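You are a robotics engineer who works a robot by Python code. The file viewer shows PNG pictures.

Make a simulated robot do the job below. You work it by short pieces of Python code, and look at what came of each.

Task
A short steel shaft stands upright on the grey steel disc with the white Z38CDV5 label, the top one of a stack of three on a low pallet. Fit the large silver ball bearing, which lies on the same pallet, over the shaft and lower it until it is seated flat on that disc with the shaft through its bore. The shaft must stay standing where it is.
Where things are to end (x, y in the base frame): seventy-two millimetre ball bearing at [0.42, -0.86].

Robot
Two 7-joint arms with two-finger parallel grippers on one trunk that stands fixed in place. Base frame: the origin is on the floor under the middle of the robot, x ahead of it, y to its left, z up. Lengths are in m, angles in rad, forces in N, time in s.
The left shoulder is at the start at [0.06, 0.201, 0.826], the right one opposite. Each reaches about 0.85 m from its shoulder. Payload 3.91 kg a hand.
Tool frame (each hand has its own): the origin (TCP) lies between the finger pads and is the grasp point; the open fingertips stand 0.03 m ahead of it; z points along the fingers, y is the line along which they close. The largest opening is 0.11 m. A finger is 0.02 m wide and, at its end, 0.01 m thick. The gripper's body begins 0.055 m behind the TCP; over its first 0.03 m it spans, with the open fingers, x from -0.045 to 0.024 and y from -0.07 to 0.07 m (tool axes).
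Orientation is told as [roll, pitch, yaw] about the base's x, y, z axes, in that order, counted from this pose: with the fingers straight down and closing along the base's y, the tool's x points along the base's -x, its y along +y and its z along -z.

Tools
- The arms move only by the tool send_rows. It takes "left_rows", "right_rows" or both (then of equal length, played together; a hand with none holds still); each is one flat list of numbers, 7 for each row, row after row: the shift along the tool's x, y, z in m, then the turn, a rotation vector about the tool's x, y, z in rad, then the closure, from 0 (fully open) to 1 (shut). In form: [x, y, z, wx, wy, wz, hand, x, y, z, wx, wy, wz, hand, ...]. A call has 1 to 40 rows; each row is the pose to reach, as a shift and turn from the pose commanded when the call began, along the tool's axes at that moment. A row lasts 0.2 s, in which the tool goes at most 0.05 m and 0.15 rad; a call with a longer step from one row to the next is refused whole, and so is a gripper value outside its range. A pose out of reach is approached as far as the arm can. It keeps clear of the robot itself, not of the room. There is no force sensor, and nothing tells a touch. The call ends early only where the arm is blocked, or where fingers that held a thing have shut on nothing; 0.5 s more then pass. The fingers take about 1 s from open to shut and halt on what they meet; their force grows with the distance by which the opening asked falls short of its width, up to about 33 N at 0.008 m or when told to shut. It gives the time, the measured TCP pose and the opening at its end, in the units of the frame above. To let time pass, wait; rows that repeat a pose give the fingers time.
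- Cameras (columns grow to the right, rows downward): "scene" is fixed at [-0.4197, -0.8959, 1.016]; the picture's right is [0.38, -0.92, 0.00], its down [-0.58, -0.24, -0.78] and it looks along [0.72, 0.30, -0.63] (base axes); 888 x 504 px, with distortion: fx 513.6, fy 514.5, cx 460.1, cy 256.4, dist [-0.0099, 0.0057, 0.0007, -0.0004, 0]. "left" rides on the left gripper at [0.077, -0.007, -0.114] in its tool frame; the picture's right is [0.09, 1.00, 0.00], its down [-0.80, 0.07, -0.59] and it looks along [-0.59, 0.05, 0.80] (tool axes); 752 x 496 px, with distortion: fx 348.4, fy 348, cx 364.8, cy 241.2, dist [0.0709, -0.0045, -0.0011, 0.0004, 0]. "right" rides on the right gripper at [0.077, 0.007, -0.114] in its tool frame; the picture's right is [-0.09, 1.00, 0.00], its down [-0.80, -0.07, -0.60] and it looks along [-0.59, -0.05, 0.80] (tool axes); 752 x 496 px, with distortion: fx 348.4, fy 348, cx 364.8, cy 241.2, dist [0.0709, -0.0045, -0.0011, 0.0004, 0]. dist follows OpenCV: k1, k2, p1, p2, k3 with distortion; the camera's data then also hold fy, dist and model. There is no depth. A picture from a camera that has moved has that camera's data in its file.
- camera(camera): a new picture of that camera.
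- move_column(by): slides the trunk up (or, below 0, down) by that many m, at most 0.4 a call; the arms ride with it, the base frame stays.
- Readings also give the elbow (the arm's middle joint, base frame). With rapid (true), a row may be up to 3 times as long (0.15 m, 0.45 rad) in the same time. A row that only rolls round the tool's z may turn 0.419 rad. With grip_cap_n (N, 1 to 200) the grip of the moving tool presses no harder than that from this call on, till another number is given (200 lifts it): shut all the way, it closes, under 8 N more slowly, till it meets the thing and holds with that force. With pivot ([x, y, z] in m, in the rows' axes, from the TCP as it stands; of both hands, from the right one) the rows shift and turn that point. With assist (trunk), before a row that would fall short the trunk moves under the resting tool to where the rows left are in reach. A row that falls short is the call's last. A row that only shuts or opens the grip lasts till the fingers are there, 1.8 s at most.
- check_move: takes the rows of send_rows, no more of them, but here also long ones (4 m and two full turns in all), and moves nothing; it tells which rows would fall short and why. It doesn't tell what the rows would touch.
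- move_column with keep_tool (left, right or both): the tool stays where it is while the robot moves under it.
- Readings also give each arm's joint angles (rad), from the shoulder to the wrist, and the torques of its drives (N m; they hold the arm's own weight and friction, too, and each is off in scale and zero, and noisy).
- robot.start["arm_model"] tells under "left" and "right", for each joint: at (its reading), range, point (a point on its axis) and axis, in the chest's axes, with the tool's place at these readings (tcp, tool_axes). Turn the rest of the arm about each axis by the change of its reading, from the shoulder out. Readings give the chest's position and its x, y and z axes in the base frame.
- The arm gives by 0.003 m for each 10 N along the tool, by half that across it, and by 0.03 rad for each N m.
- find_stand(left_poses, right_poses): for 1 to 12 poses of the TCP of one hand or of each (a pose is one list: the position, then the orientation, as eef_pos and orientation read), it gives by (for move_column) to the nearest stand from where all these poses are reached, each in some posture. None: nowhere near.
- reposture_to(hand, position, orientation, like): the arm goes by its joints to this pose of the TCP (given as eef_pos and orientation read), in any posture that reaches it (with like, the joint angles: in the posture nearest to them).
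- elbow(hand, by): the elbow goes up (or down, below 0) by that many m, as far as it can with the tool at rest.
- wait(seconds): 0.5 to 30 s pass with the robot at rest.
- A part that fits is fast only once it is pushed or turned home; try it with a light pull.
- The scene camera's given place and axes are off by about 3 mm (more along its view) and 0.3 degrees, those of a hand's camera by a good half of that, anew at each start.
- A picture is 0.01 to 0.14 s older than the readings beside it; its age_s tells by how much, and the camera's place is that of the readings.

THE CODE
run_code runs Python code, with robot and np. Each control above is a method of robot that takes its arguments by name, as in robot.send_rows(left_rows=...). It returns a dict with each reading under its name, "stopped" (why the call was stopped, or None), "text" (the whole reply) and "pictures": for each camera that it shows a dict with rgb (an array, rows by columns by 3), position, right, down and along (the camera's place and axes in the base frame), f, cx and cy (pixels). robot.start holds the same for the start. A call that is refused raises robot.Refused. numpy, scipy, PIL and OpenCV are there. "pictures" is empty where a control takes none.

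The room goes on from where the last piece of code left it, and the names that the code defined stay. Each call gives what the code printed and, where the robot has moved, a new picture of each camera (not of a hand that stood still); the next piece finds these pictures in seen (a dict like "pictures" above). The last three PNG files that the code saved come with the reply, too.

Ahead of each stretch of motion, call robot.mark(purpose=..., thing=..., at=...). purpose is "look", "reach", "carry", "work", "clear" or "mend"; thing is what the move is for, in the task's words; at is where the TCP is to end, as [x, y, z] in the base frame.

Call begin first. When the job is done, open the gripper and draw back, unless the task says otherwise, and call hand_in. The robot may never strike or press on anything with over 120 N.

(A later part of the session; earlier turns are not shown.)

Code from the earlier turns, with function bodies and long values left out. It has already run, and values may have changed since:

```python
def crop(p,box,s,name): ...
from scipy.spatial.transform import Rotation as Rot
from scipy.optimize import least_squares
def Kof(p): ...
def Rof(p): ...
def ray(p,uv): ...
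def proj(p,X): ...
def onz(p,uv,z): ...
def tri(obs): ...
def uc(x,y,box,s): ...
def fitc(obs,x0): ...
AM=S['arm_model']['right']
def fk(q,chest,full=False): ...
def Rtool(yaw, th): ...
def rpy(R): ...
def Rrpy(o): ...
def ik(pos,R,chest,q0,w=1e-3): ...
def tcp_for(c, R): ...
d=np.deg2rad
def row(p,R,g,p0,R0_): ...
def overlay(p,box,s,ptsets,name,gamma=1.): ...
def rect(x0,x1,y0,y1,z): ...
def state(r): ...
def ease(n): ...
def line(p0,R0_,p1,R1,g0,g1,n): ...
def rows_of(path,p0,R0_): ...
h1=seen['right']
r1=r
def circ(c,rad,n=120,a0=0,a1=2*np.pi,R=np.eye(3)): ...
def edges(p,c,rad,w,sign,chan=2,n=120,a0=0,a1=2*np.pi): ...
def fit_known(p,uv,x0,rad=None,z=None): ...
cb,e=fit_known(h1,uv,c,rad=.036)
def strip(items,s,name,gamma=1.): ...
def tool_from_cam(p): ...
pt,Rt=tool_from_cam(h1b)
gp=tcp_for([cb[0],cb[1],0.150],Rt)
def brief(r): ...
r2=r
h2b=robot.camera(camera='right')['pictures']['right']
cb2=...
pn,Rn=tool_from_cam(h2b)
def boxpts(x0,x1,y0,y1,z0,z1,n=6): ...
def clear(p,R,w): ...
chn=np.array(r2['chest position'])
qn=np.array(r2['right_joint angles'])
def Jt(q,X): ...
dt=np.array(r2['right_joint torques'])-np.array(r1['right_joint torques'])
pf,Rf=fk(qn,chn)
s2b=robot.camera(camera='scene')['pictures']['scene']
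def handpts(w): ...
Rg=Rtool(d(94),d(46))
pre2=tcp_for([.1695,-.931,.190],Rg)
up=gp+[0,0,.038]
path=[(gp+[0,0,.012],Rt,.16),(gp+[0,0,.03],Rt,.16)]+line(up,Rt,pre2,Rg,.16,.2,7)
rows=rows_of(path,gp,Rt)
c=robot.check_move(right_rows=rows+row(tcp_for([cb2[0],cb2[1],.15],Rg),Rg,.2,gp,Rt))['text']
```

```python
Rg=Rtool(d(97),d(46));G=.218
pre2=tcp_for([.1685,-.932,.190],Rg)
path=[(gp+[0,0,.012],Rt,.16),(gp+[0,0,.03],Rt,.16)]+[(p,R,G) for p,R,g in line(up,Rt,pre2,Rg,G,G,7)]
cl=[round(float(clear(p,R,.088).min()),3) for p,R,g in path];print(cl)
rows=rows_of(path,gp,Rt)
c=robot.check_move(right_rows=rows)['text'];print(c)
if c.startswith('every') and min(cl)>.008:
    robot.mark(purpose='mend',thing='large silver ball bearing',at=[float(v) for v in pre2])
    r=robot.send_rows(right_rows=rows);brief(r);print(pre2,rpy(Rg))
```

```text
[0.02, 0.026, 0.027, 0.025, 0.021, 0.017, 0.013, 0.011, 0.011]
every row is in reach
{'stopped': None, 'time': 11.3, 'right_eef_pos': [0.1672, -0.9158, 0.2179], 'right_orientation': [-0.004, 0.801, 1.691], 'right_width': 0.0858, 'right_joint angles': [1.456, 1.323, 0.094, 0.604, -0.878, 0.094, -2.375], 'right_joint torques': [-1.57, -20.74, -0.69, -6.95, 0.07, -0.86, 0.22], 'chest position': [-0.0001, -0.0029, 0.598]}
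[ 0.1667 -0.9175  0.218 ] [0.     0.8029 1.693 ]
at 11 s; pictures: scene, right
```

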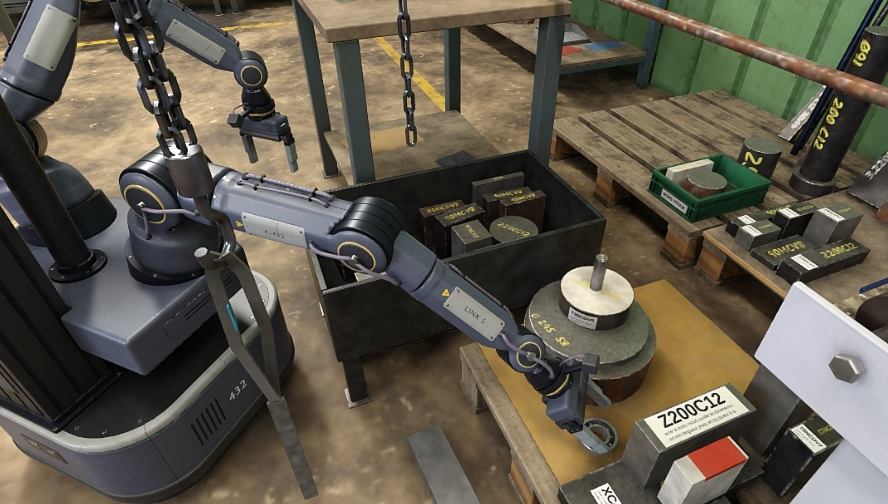

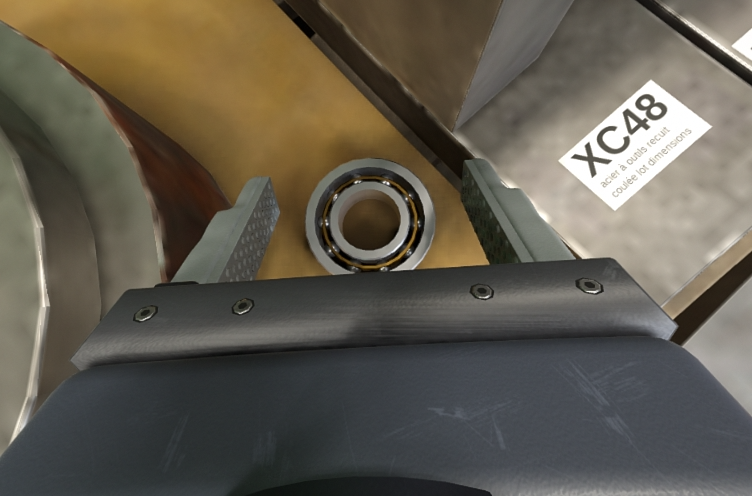

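```python
h3=seen['right'];r3=r
c0=onz(h3,(370,221),.165)
uv,g=edges(h3,c0,.0175,.003,1);c0,_=fit_known(h3,uv,c0,rad=.0175)
for rad,sg,w,aa in [(.0175,1,.0015,(0,360)),(.0302,1,.0015,(150,400)),(.036,-1,.0015,(150,400))]:
    uv,g=edges(h3,c0,rad,w,sg,a0=d(aa[0]),a1=d(aa[1]));cb3,e=fit_known(h3,uv,c0,rad=rad);print(rad,cb3,e)
p3,R3=tool_from_cam(h3);print(p3,rpy(R3),p3+R3@[-.01,0,.03])
overlay(h3,(240,120,520,290),4,[circ(cb3,.036),circ(cb3,.0175),circ(cb3-[0,0,.017],.0175)],'a.png')
```

```text
0.0175 [ 0.1689 -0.9326  0.1643] 5.4800551367459316e-05
0.0302 [ 0.1687 -0.9319  0.1675] 5.378839858873746e-05
0.036 [ 0.1686 -0.9319  0.1657] 0.00016374618496375545
[ 0.1657 -0.9177  0.2201] [-0.0026  0.8019  1.6905] [ 0.1675 -0.9321  0.1921]
at 11 s; pictures: a.png
```

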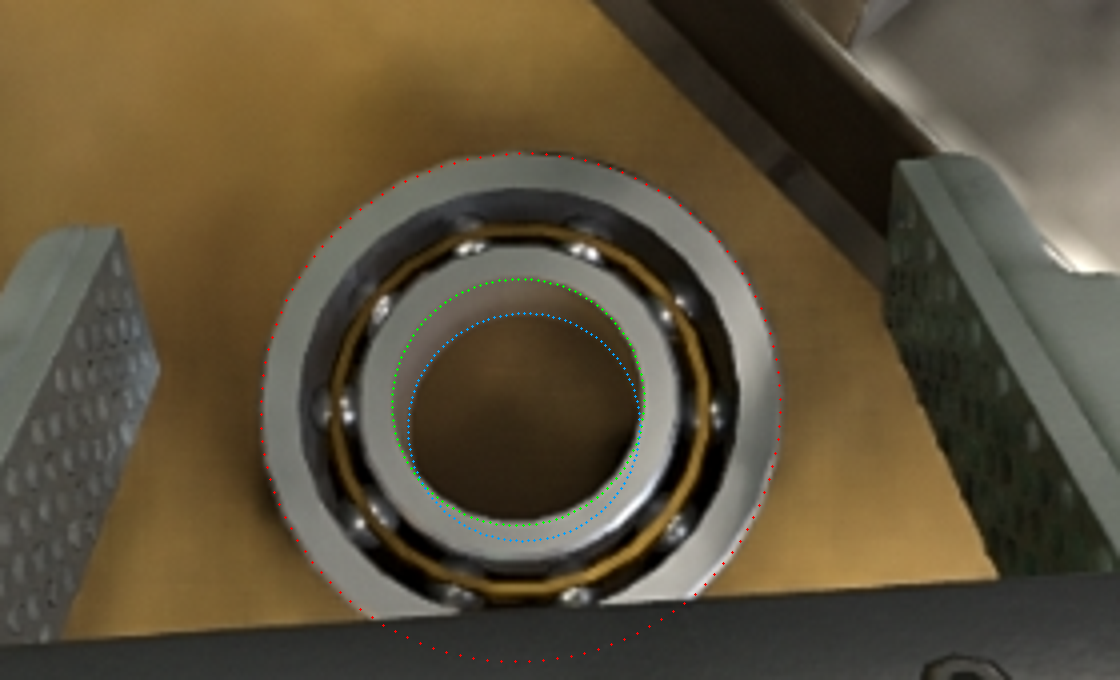

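```python
gp2=tcp_for([cb3[0],cb3[1],.1538],R3)
robot.mark(purpose='reach',thing='large silver ball bearing',at=[float(v) for v in gp2])
rows=rows_of(line(p3,R3,gp2,R3,G,G,6),p3,R3)
c=robot.check_move(right_rows=rows)['text'];print(c)
if c.startswith('every'):
    r=robot.send_rows(right_rows=rows);brief(r);print(gp2)
h4=robot.camera(camera='right')['pictures']['right']
def bearing_fit(h,c0,w=.003):
    uv,g=edges(h,c0,.0175,w,1);c0,_=fit_known(h,uv,c0,rad=.0174)
    uv,g=edges(h,c0,.0174,.0015,1);return fit_known(h,uv,c0,rad=.0174)
cb4,e=bearing_fit(h4,cb3);p4,R4=tool_from_cam(h4);print(cb4,e,p4+R4@[-.01,0,.03],rpy(R4))
```

```text
every row is in reach
{'stopped': None, 'time': 12.9, 'right_eef_pos': [0.1669, -0.9159, 0.1792], 'right_orientation': [-0.004, 0.801, 1.691], 'right_width': 0.0858, 'right_joint angles': [1.48, 1.48, 0.251, 0.405, -0.89, 0.148, -2.524], 'right_joint torques': [-1.5, -20.33, -0.58, -7.3, 0.01, -0.97, 0.12], 'chest position': [-0.0001, -0.0029, 0.598]}
[ 0.1668 -0.9174  0.1818]
[ 0.1698 -0.9328  0.1649] 4.41970590372362e-05 [ 0.1683 -0.9324  0.151 ] [-0.0049  0.8     1.6889]
at 13 s; pictures: scene, right
```

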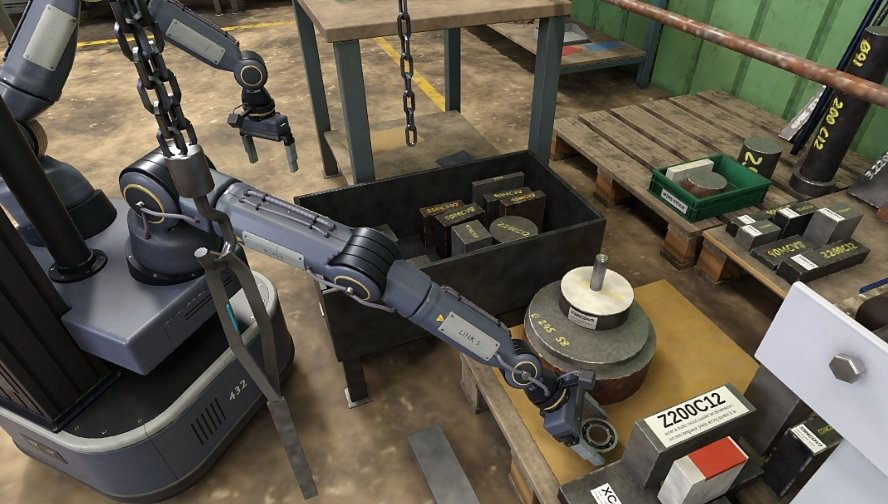

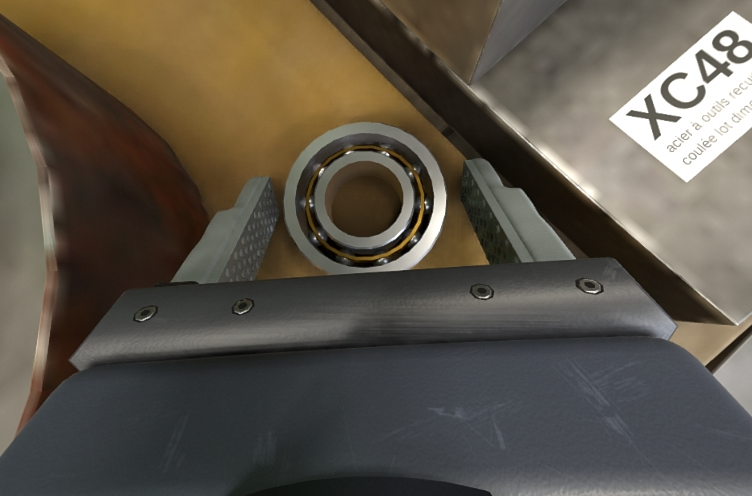

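```python
r=robot.send_rows(right_rows=[0,0,0,0,0,0,1]);brief(r)
h5=robot.camera(camera='right')['pictures']['right']
cb5,e=bearing_fit(h5,cb4);p5,R5=tool_from_cam(h5);print(cb5,e,R5.T@(cb5-p5),rpy(R5))
overlay(h5,(240,100,520,290),4,[circ(cb5,.036),circ(cb5,.0175),circ(cb5-[0,0,.017],.0175)],'a.png')
s5=robot.camera(camera='scene')['pictures']['scene']
crop(s5,(550,240,650,340),10,'b.png')
```

```text
{'stopped': None, 'time': 14.8, 'right_eef_pos': [0.1674, -0.9162, 0.1793], 'right_orientation': [-0.002, 0.8, 1.693], 'right_width': 0.0713, 'right_joint angles': [1.48, 1.48, 0.258, 0.401, -0.89, 0.152, -2.529], 'right_joint torques': [-1.67, -23.1, -0.46, -8.29, -0.08, -1.19, 0.14], 'chest position': [-0.0001, -0.003, 0.598]}
[ 0.1682 -0.9332  0.1652] 4.3475397396594215e-05 [ 0.0002 -0.0001  0.0204] [-0.0047  0.7998  1.6885]
at 15 s; pictures: scene, right, a.png, b.png
```

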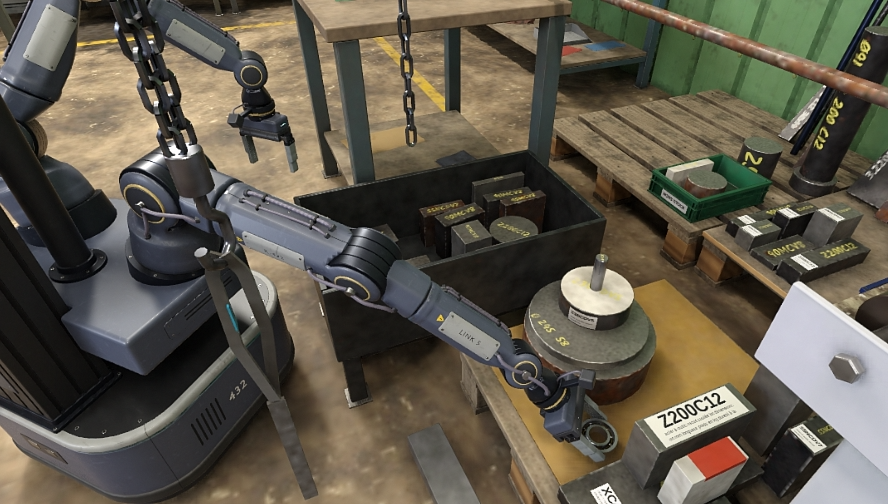

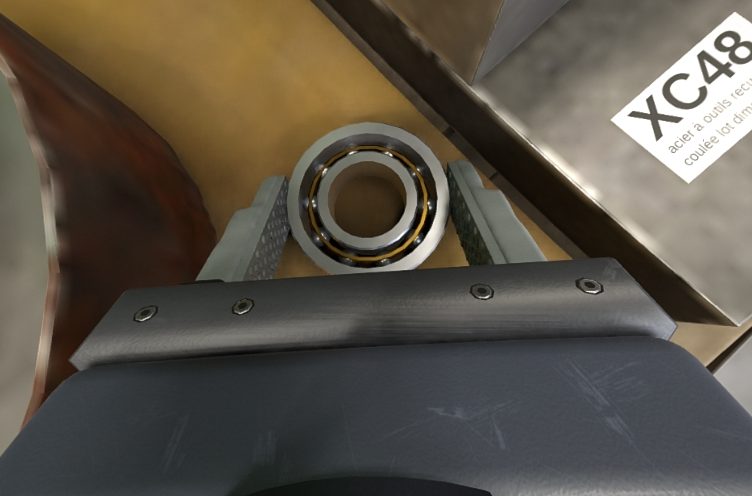

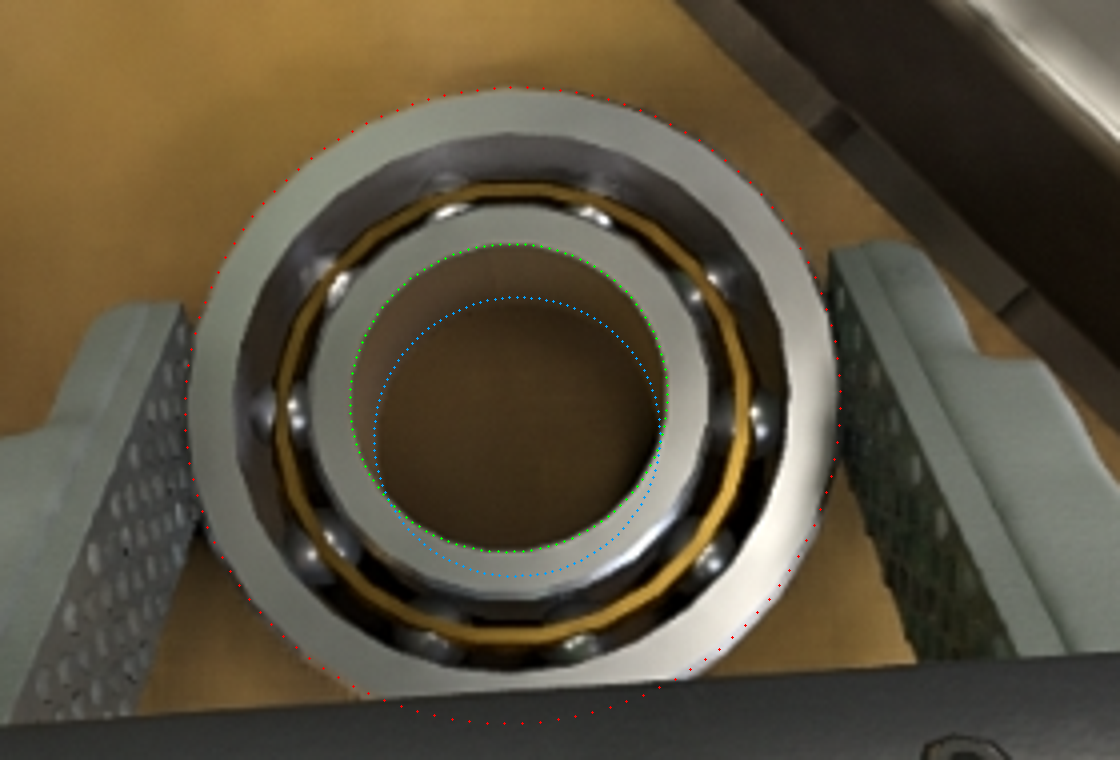

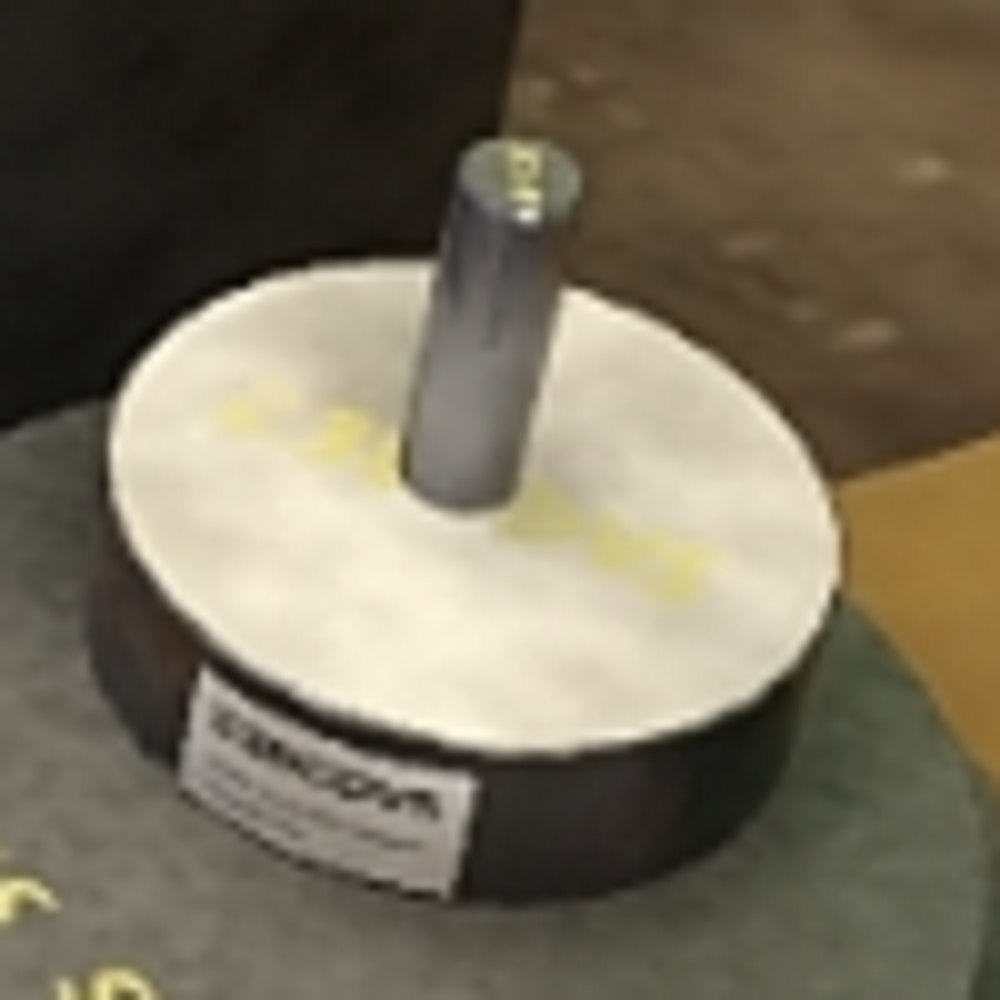

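```python
E=(550,240)
bot=np.array([uc(x,y,E,10) for x,y in [(92,660),(130,740),(180,790),(300,858),(450,900),(560,903),(680,865),(770,795)]])
top=np.array([uc(x,y,E,10) for x,y in [(110,455),(140,550),(220,640),(350,715),(540,752),(700,720),(800,640),(838,550),(800,440),(700,345),(600,293),(400,259),(270,280),(160,350)]])
for zb in [.253,.256,.259]:
    def res(x):
        A=onz(s5,bot,zb);B=onz(s5,top,x[3])
        return np.r_[np.hypot(A[:,0]-x[0],A[:,1]-x[1])-x[2],np.hypot(B[:,0]-x[0],B[:,1]-x[1])-x[2]]
    x=least_squares(res,[.4,-.85,.07,.3]).x
    b=onz(s5,uc(460,472,E,10),x[3]);dd=ray(s5,uc(520,180,E,10));t=s5['position']+dd*(b[0]-s5['position'][0])/dd[0]
    print(x,b,t,np.linalg.norm(onz(s5,uc(400,462,E,10),x[3])-onz(s5,uc(520,482,E,10),x[3])))
print('scene vs hand on bearing',onz(s5,(599,435),.1655),cb5)
bt=R5.T@(cb5-p5)  # bearing top centre in tool frame
Rcmd=R3.copy();pcmd=gp2.copy()
for yw in [0,5,10]:
    Rs=Rot.from_euler('z',d(yw)).as_matrix()@Rcmd
    for z in [.42,.315]:
        print(yw,z,ik(np.array([.42,-.857,z])-Rs@bt,Rs,chn,np.array([.9,1.1,-.3,.7,-.6,.3,-2.4]))[0])
```

```text
[ 0.4172 -0.8574  0.0743  0.2976] [ 0.4221 -0.8542  0.2976] [ 0.4221 -0.8534  0.3754] 0.024557943597402737
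[ 0.4139 -0.8575  0.074   0.3004] [ 0.4188 -0.8544  0.3004] [ 0.4188 -0.8535  0.3779] 0.024461385497025503
[ 0.4106 -0.8577  0.0737  0.3033] [ 0.4154 -0.8546  0.3033] [ 0.4154 -0.8537  0.3804] 0.02436482739705215
scene vs hand on bearing [ 0.1711 -0.9303  0.1655] [ 0.1682 -0.9332  0.1652]
0 0.42 [ 0.8095  0.971  -0.3796  0.7677 -0.5576  0.4861 -2.2033]
0 0.315 [ 0.8457  1.1982 -0.4505  0.6587 -0.5597  0.3856 -2.0832]
5 0.42 [ 0.8465  0.939  -0.317   0.8141 -0.5548  0.4159 -2.3111]
5 0.315 [ 0.8713  1.1669 -0.4023  0.7108 -0.5547  0.3032 -2.1919]
10 0.42 [ 0.9004  0.9115 -0.2268  0.8473 -0.5546  0.3619 -2.4345]
10 0.315 [ 0.9153  1.1379 -0.3166  0.7477 -0.5635  0.2395 -2.3181]
at 15 s; pictures: none, as the robot has not moved
```

```python
from math import comb
b0=pcmd+Rcmd@bt
hov=np.array([.415,-.849,.419])
ctrl=np.array([b0,b0+[-.003,0,.14],[.160,-.93,.40],[.25,-.885,.445],hov])
def bez(t): return sum(comb(4,i)*t**i*(1-t)**(4-i)*ctrl[i] for i in range(5))
ts=np.linspace(0,1,400);Bz=np.array([bez(t) for t in ts]);L=np.r_[0,np.cumsum(np.linalg.norm(np.diff(Bz,axis=0),axis=1))]
path=[];ok=True
for s in ease(22):
    b=bez(np.interp(s*L[-1],L,ts));f=np.clip((s-.4)/.6,0,1)
    R=Rot.from_euler('z',d(4)*f).as_matrix()@Rcmd;p=b-R@bt;path.append((p,R,1))
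    X=np.vstack([p+handpts(.072)@R.T,circ(b-[0,0,.018],.036),circ(b-[0,0,.018],.018)])
    cy=lambda c,r_,zt:np.min(np.hypot(np.maximum(np.hypot(X[:,0]-c[0],X[:,1]-c[1])-r_,0),np.maximum(X[:,2]-zt,0)))
    cl=np.r_[clear(p,R,.072),cy((.411,-.86),.075,.302),cy((.416,-.857),.013,.381)];ok&=cl.min()>.01
    print(b,cl)
rows=rows_of(path,pcmd,Rcmd)
c=robot.check_move(right_rows=rows+row(p+[0,-.012,-.105],R,1,pcmd,Rcmd))['text'];print(c)
if ok and c.startswith('every'):
    robot.mark(purpose='carry',thing='large silver ball bearing',at=[float(v) for v in np.array([.416,-.857,.318])-R@bt])
    r=robot.send_rows(right_rows=rows);brief(r);pcmd,Rcmd=p,R;print(pcmd,rpy(Rcmd))
```

```text
[ 0.1687 -0.932   0.1701] [0.0146 0.0334 0.0164 0.028  0.1195 0.1868]
[ 0.1686 -0.932   0.177 ] [0.0148 0.0335 0.0164 0.028  0.1196 0.1869]
[ 0.1683 -0.932   0.1883] [0.0155 0.0337 0.0203 0.028  0.1199 0.1872]
[ 0.168  -0.9319  0.2038] [0.0179 0.0341 0.0281 0.0281 0.1202 0.1875]
[ 0.1678 -0.9317  0.2231] [0.0201 0.0353 0.0412 0.0284 0.1204 0.1877]
[ 0.1679 -0.9312  0.246 ] [0.0239 0.0393 0.0612 0.0288 0.1204 0.1875]
[ 0.1689 -0.9302  0.2718] [0.0356 0.0427 0.0859 0.0297 0.1212 0.1864]
[ 0.1717 -0.9282  0.3   ] [0.0558 0.0529 0.1139 0.0328 0.1206 0.1834]
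[ 0.1779 -0.9248  0.3294] [0.0814 0.0688 0.1441 0.0522 0.1175 0.1772]
[ 0.1895 -0.9191  0.3582] [0.1084 0.0898 0.175  0.0773 0.1159 0.1683]
[ 0.2079 -0.9112  0.3834] [0.1334 0.1116 0.2046 0.1051 0.1108 0.1498]
[ 0.2321 -0.9017  0.4022] [0.1523 0.1303 0.2307 0.1333 0.1063 0.1262]
[ 0.2595 -0.8919  0.4145] [0.1645 0.1425 0.2529 0.16   0.1039 0.1016]
[ 0.2875 -0.8828  0.4214] [0.1714 0.1494 0.2719 0.1842 0.1025 0.076 ]
[ 0.3145 -0.8746  0.4247] [0.1746 0.1526 0.2883 0.2058 0.1047 0.0524]
[ 0.3394 -0.8675  0.4255] [0.1754 0.1534 0.3024 0.2248 0.1055 0.0353]
[ 0.3615 -0.8617  0.4249] [0.1748 0.1528 0.3146 0.2413 0.1049 0.0265]
[ 0.3802 -0.857   0.4234] [0.1733 0.1513 0.3248 0.255  0.1034 0.0244]
[ 0.3952 -0.8535  0.4218] [0.1717 0.1497 0.3328 0.2656 0.1018 0.0228]
[ 0.4061 -0.851   0.4203] [0.1702 0.1482 0.3386 0.2732 0.1003 0.0213]
[ 0.4128 -0.8495  0.4193] [0.1693 0.1473 0.3422 0.2778 0.0993 0.0203]
[ 0.415 -0.849  0.419] [0.1689 0.1469 0.3433 0.2793 0.099  0.02  ]
every row is in reach
{'stopped': None, 'time': 19.7, 'right_eef_pos': [0.4126, -0.832, 0.4313], 'right_orientation': [0.002, 0.801, 1.77], 'right_width': 0.0713, 'right_joint angles': [0.894, 0.88, -0.154, 0.916, -0.897, 0.429, -2.07], 'right_joint torques': [-4.93, -22.58, -1.02, -9.0, -0.43, -0.76, 0.11], 'chest position': [0.0017, -0.0005, 0.5953]}
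[ 0.412  -0.8345  0.433 ] [-0.0026  0.8019  1.7603]
at 20 s; pictures: scene, right
```

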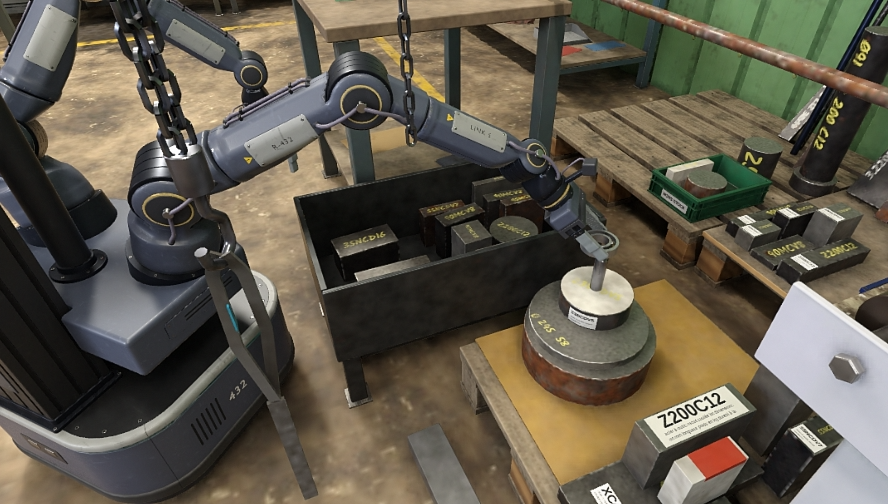

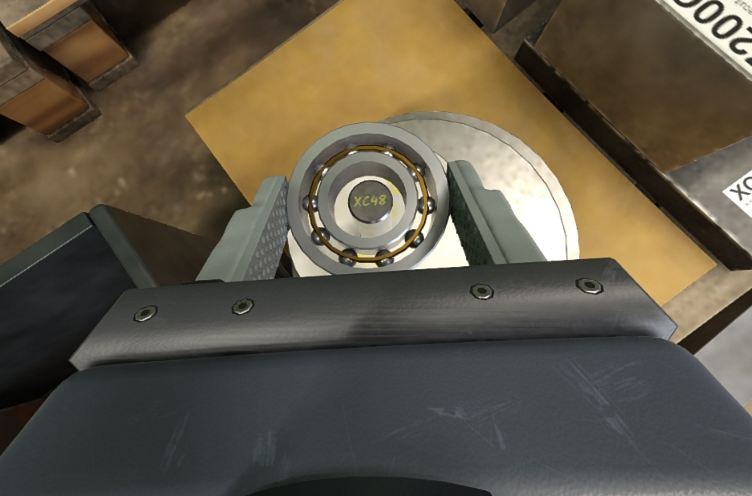

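```python
h6=seen['right'];s6=seen['scene'];r6=r
p6,R6=tool_from_cam(h6);cb6=p6+R6@bt;print('bearing top',cb6,rpy(R6))
c0=onz(h6,(370,200),.379);print(c0)
uv,g=edges(h6,c0,.012,.003,1,a0=d(185),a1=d(365))
for z in [.374,.379,.384]: print(z,fit_known(h6,uv,[c0[0],c0[1],.012],z=z))
print(tri([(h6,(370,200)),(s5,uc(520,180,E,10))]))
st=np.r_[fit_known(h6,uv,[c0[0],c0[1],.012],z=.379)[0][:2],.379]
overlay(h6,(310,140,430,260),8,[circ(cb6,.0175),circ(cb6-[0,0,.017],.0175),circ(st,.012),circ(st-[0,0,.079],.012)],'a.png')
overlay(s6,(550,200,650,320),8,[circ(cb6,.036),circ(cb6,.0175),circ(st,.012,40),circ(st-[0,0,.079],.012,40)],'b.png')
```

```text
bearing top [ 0.4146 -0.8484  0.4203] [0.0001 0.8021 1.7664]
[ 0.4165 -0.8595  0.379 ]
0.374 (array([ 0.4169, -0.8601,  0.013 ]), np.float64(3.9353160438275296e-05))
0.379 (array([ 0.4165, -0.8588,  0.0127]), np.float64(3.833783198287002e-05))
0.384 (array([ 0.4161, -0.8574,  0.0124]), np.float64(3.732282698682733e-05))
(array([ 0.4155, -0.8561,  0.3816]), [np.float64(0.0026060145342930888), np.float64(0.002606014534293014)])
at 20 s; pictures: a.png, b.png
```

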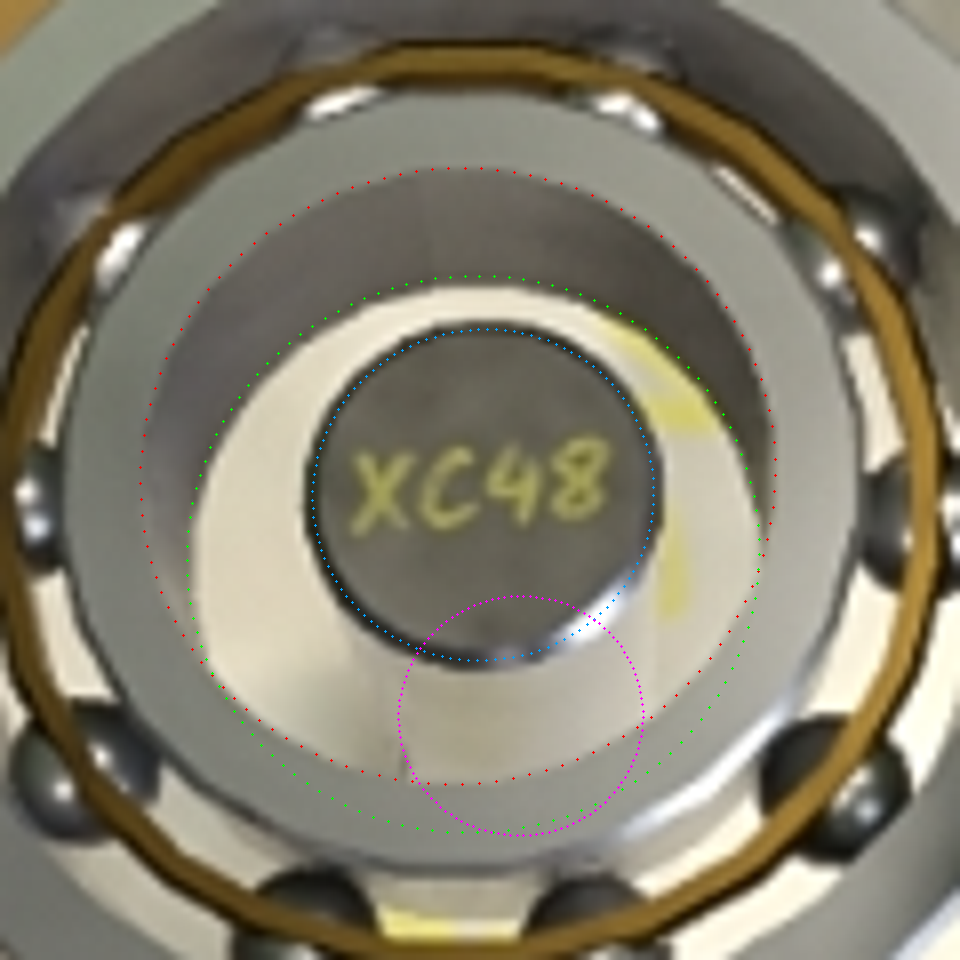

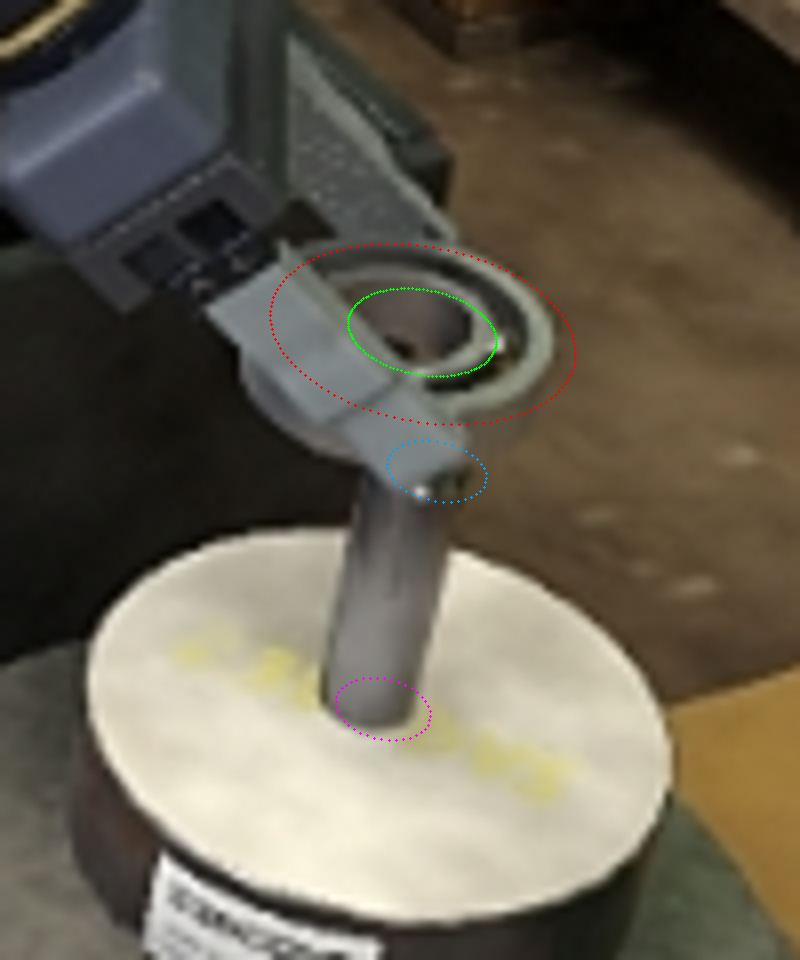

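```python
dx=st[:2]-cb6[:2];print(dx)
lat=[.2,.6,.9,1,1,1,1,1,1];dz=[.001,.004,.008,.014,.021,.028,.034,.038,.040]
path=[(pcmd+np.r_[dx*a,-b],Rcmd,1) for a,b in zip(lat,dz)]
r=robot.send_rows(right_rows=rows_of(path,pcmd,Rcmd));brief(r);pcmd=path[-1][0];print(pcmd)
h7=robot.camera(camera='right')['pictures']['right'];s7=robot.camera(camera='scene')['pictures']['scene'];r7=r
p7,R7=tool_from_cam(h7);cb7=p7+R7@bt
uv,g=edges(h7,st,.0125,.002,1,a0=d(185),a1=d(365));print(cb7,fit_known(h7,uv,[st[0],st[1],.0125],z=.379))
overlay(h7,(310,140,430,260),8,[circ(cb7,.0175),circ(st,.0127)],'a.png')
crop(s7,(550,215,650,335),8,'b.png')
```

```text
[ 0.0019 -0.0103]
{'stopped': None, 'time': 21.9, 'right_eef_pos': [0.4151, -0.8406, 0.3902], 'right_orientation': [0.002, 0.801, 1.77], 'right_width': 0.0713, 'right_joint angles': [0.918, 0.988, -0.159, 0.827, -0.895, 0.401, -2.059], 'right_joint torques': [-4.25, -22.82, -1.28, -8.99, -0.45, -0.85, 0.1], 'chest position': [0.0018, -0.0005, 0.5953]}
[ 0.4139 -0.8449  0.393 ]
[ 0.4175 -0.8582  0.3785] (array([ 0.4171, -0.8584,  0.0126]), np.float64(3.278284129410586e-05))
at 22 s; pictures: scene, right, a.png, b.png
```

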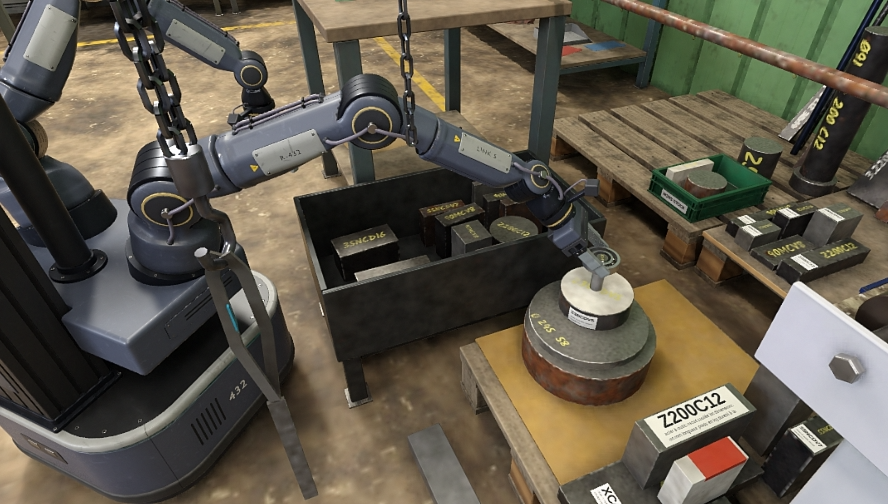

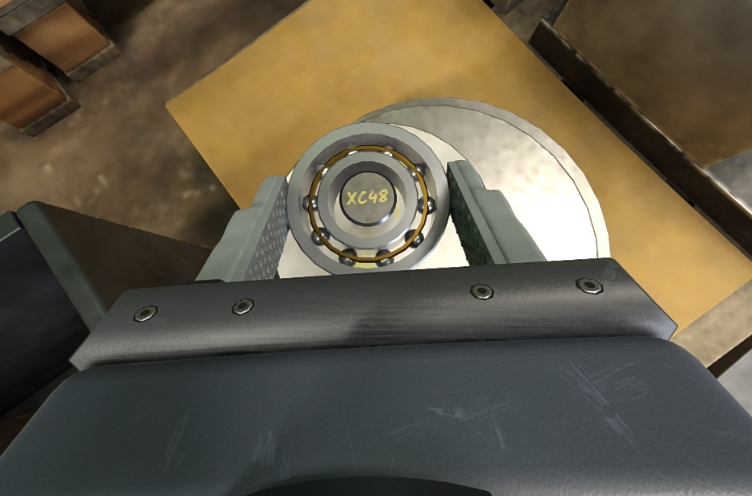

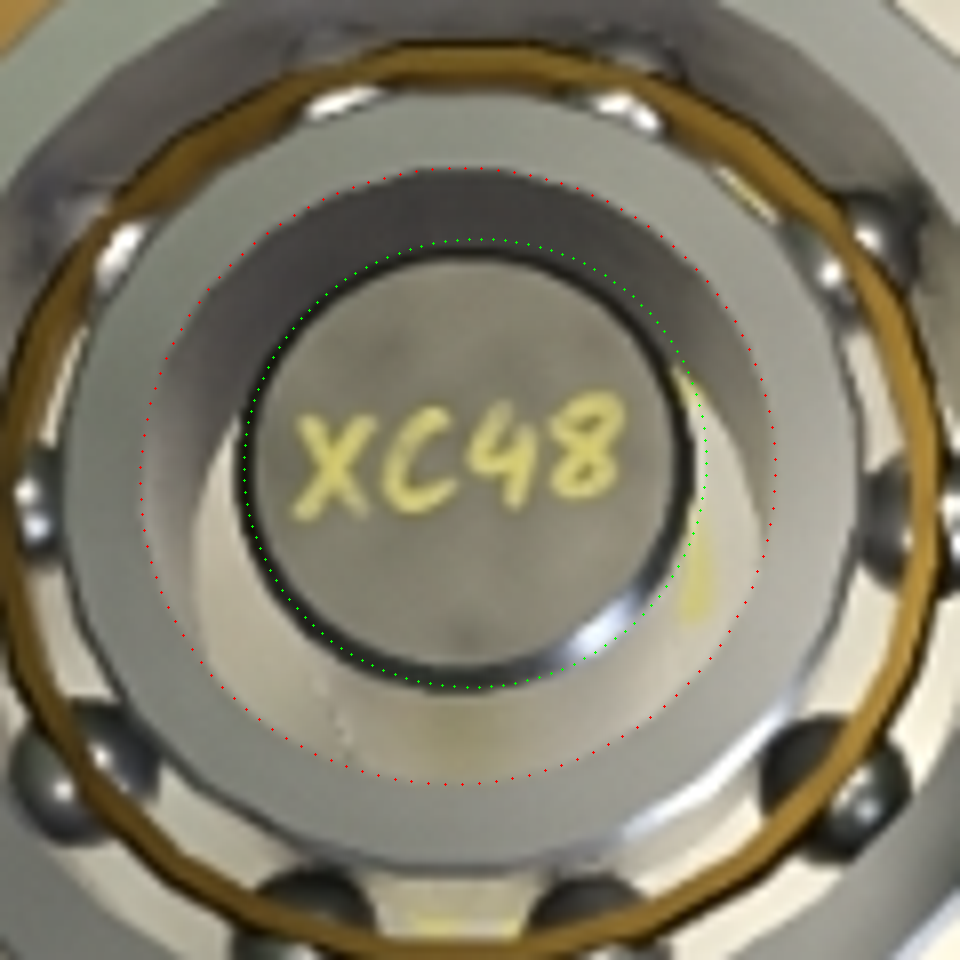

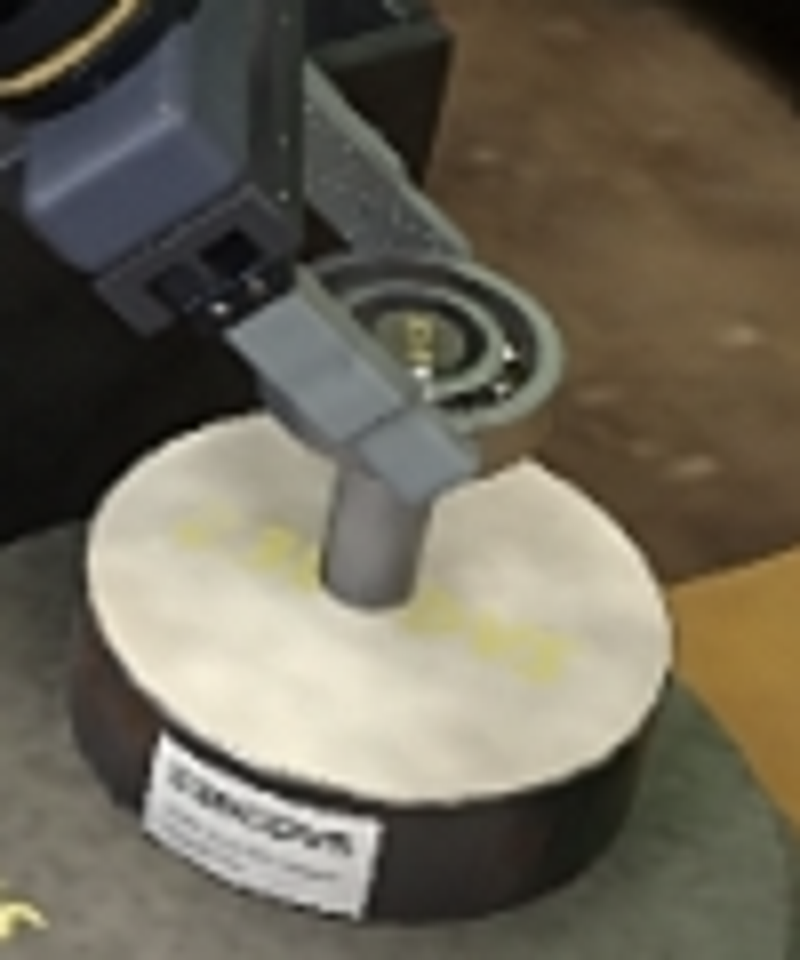

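```python
path=line(pcmd,Rcmd,pcmd+[-.0003,-.0002,-.0625],Rcmd,1,1,10)
r=robot.send_rows(right_rows=rows_of(path,pcmd,Rcmd));brief(r);pcmd=path[-1][0];print(pcmd)
h8=robot.camera(camera='right')['pictures']['right'];s8=robot.camera(camera='scene')['pictures']['scene'];r8=r
p8,R8=tool_from_cam(h8);cb8=p8+R8@bt;print(cb8)
overlay(h8,(260,90,480,290),5,[circ(cb8,.0175),circ(cb8,.036),circ(st,.0126)],'a.png')
crop(s8,(550,215,650,335),8,'b.png')
```

```text
{'stopped': None, 'time': 24.2, 'right_eef_pos': [0.4153, -0.8448, 0.3289], 'right_orientation': [0.003, 0.801, 1.77], 'right_width': 0.0713, 'right_joint angles': [0.93, 1.133, -0.206, 0.735, -0.913, 0.349, -1.988], 'right_joint torques': [-4.6, -22.88, -0.95, -9.19, -0.29, -0.78, 0.14], 'chest position': [0.0018, -0.0006, 0.5953]}
[ 0.4136 -0.8451  0.3305]
[ 0.4181 -0.8594  0.3159]
at 24 s; pictures: scene, right, a.png, b.png
```

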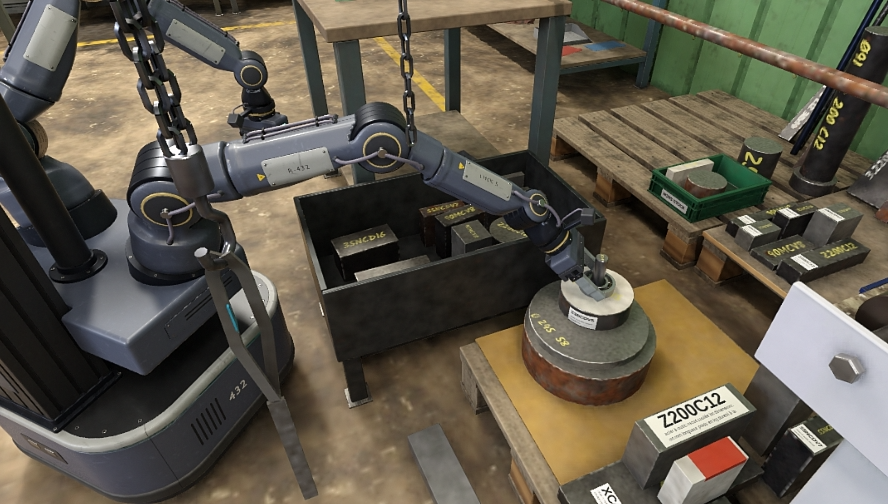

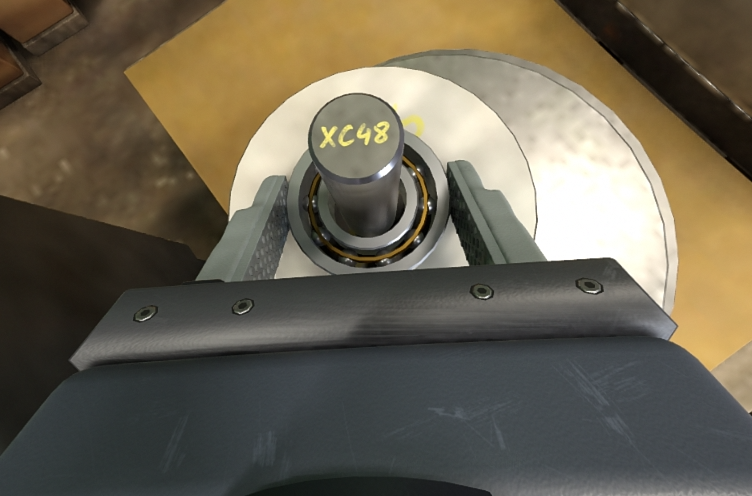

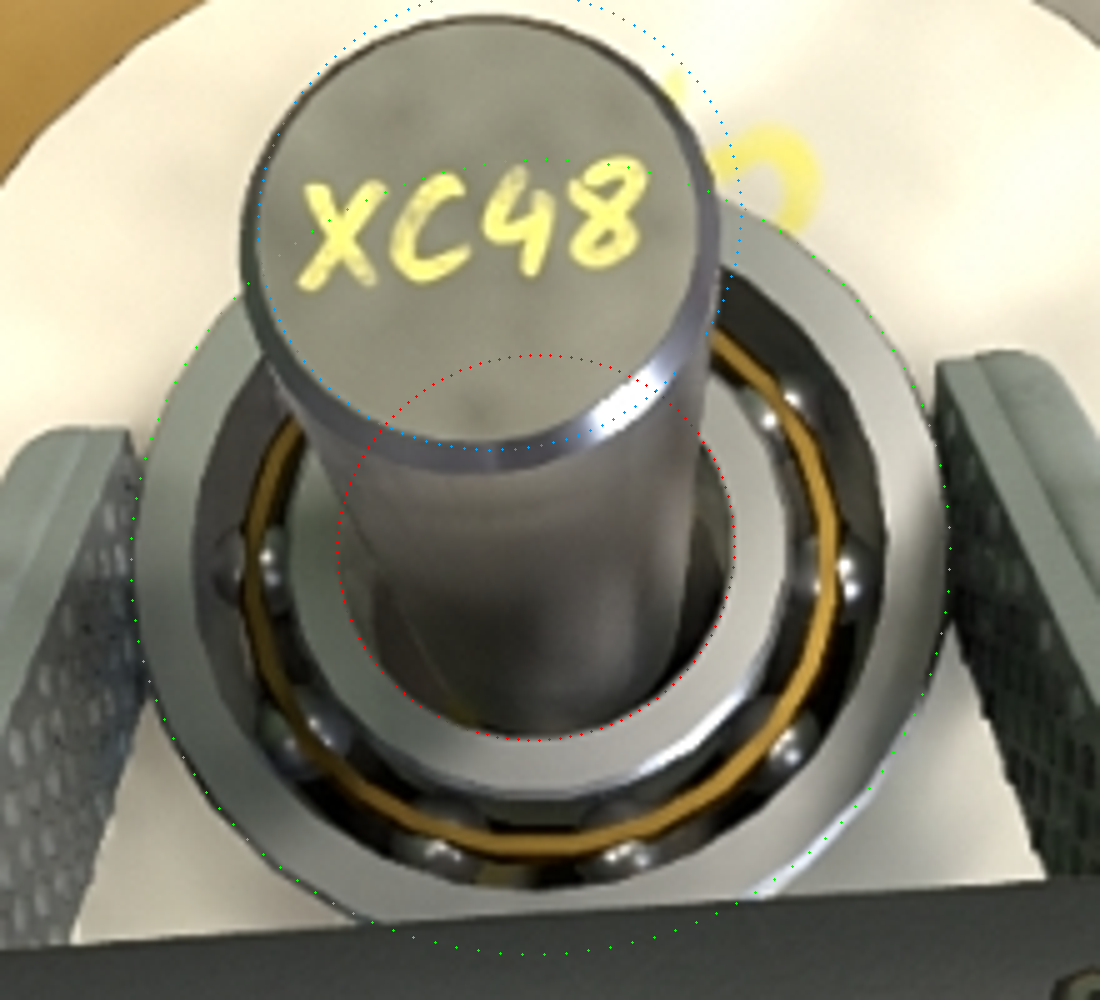

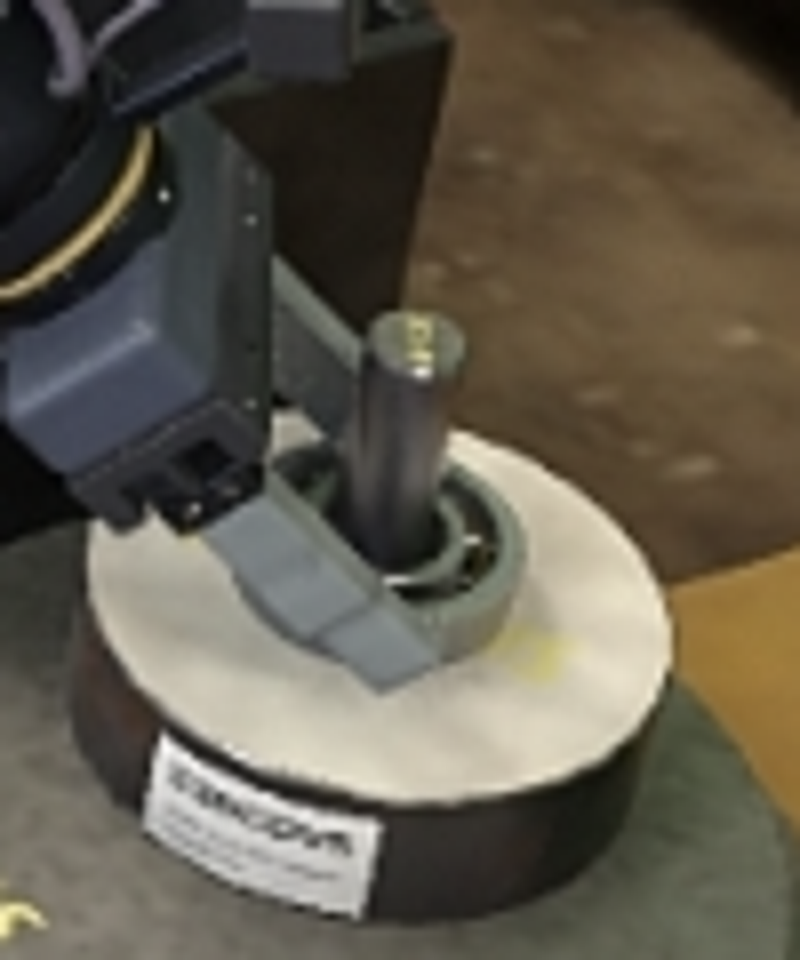

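```python
uv=np.array([(229,215),(237,168),(268,116),(320,79),(380,66),(440,77),(497,116),(528,165),(536,215)],float)
for z in [.294,.297,.300]: print(z,fit_known(h8,uv,[.41,-.86,.075],z=z))
x=fit_known(h8,uv,[.41,-.86,.075],z=.297)[0]
uv,g=edges(h8,[x[0],x[1],.297],x[2],.002,-1,a0=d(190),a1=d(365))
for rad in [.0735,.074,.075]: print(rad,fit_known(h8,uv,[x[0],x[1],.297],rad=rad))
uv=np.array([uc(x,y,(260,90),5) for x,y in [(241,250),(270,130),(370,38),(490,14),(620,55),(705,160),(720,240),(690,350),(600,443),(480,474),(360,445),(275,360)]])
print(fit_known(h8,uv,st,rad=.0125),cb8[2]-.0175)
```

```text
0.294 (array([ 0.4141, -0.8623,  0.076 ]), np.float64(0.00018533127221055656))
0.297 (array([ 0.4139, -0.8615,  0.0747]), np.float64(0.00018257105915367444))
0.3 (array([ 0.4138, -0.8608,  0.0733]), np.float64(0.00017980581125148776))
0.0735 (array([ 0.4139, -0.8609,  0.2992]), np.float64(8.63055854247452e-05))
0.074 (array([ 0.414 , -0.8612,  0.2981]), np.float64(8.687237625435579e-05))
0.075 (array([ 0.4141, -0.8618,  0.2959]), np.float64(8.793281616854831e-05))
(array([ 0.4173, -0.8572,  0.3794]), np.float64(9.646163498300622e-05)) 0.29841404023132556
at 24 s; pictures: none, as the robot has not moved
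```

```python
path=line(pcmd,Rcmd,pcmd+[-.0004,.0012,-.004],Rcmd,1,1,3)
r=robot.send_rows(right_rows=rows_of(path,pcmd,Rcmd));brief(r);pcmd=path[-1][0];print(pcmd)
h9=robot.camera(camera='right')['pictures']['right'];s9=robot.camera(camera='scene')['pictures']['scene'];r9=r
p9,R9=tool_from_cam(h9);cb9=p9+R9@bt;print(cb9)
uv,g=edges(h9,[x[0],x[1],.297],x[2],.003,-1,a0=d(190),a1=d(365));print(fit_known(h9,uv,[x[0],x[1],.297],rad=.075))
crop(s9,(550,215,650,335),8,'b.png')
```

```text
{'stopped': None, 'time': 25.2, 'right_eef_pos': [0.4151, -0.8428, 0.3278], 'right_orientation': [0.0, 0.799, 1.767], 'right_width': 0.0713, 'right_joint angles': [0.929, 1.133, -0.213, 0.744, -0.915, 0.34, -1.977], 'right_joint torques': [-3.82, -17.93, -1.56, -5.65, -0.09, -0.26, 0.08], 'chest position': [0.0016, -0.0002, 0.5954]}
[ 0.4132 -0.8439  0.3265]
[ 0.4172 -0.8586  0.3148]
(array([ 0.4137, -0.8624,  0.2953]), np.float64(8.1181926881016e-05))
at 25 s; pictures: scene, b.png
```

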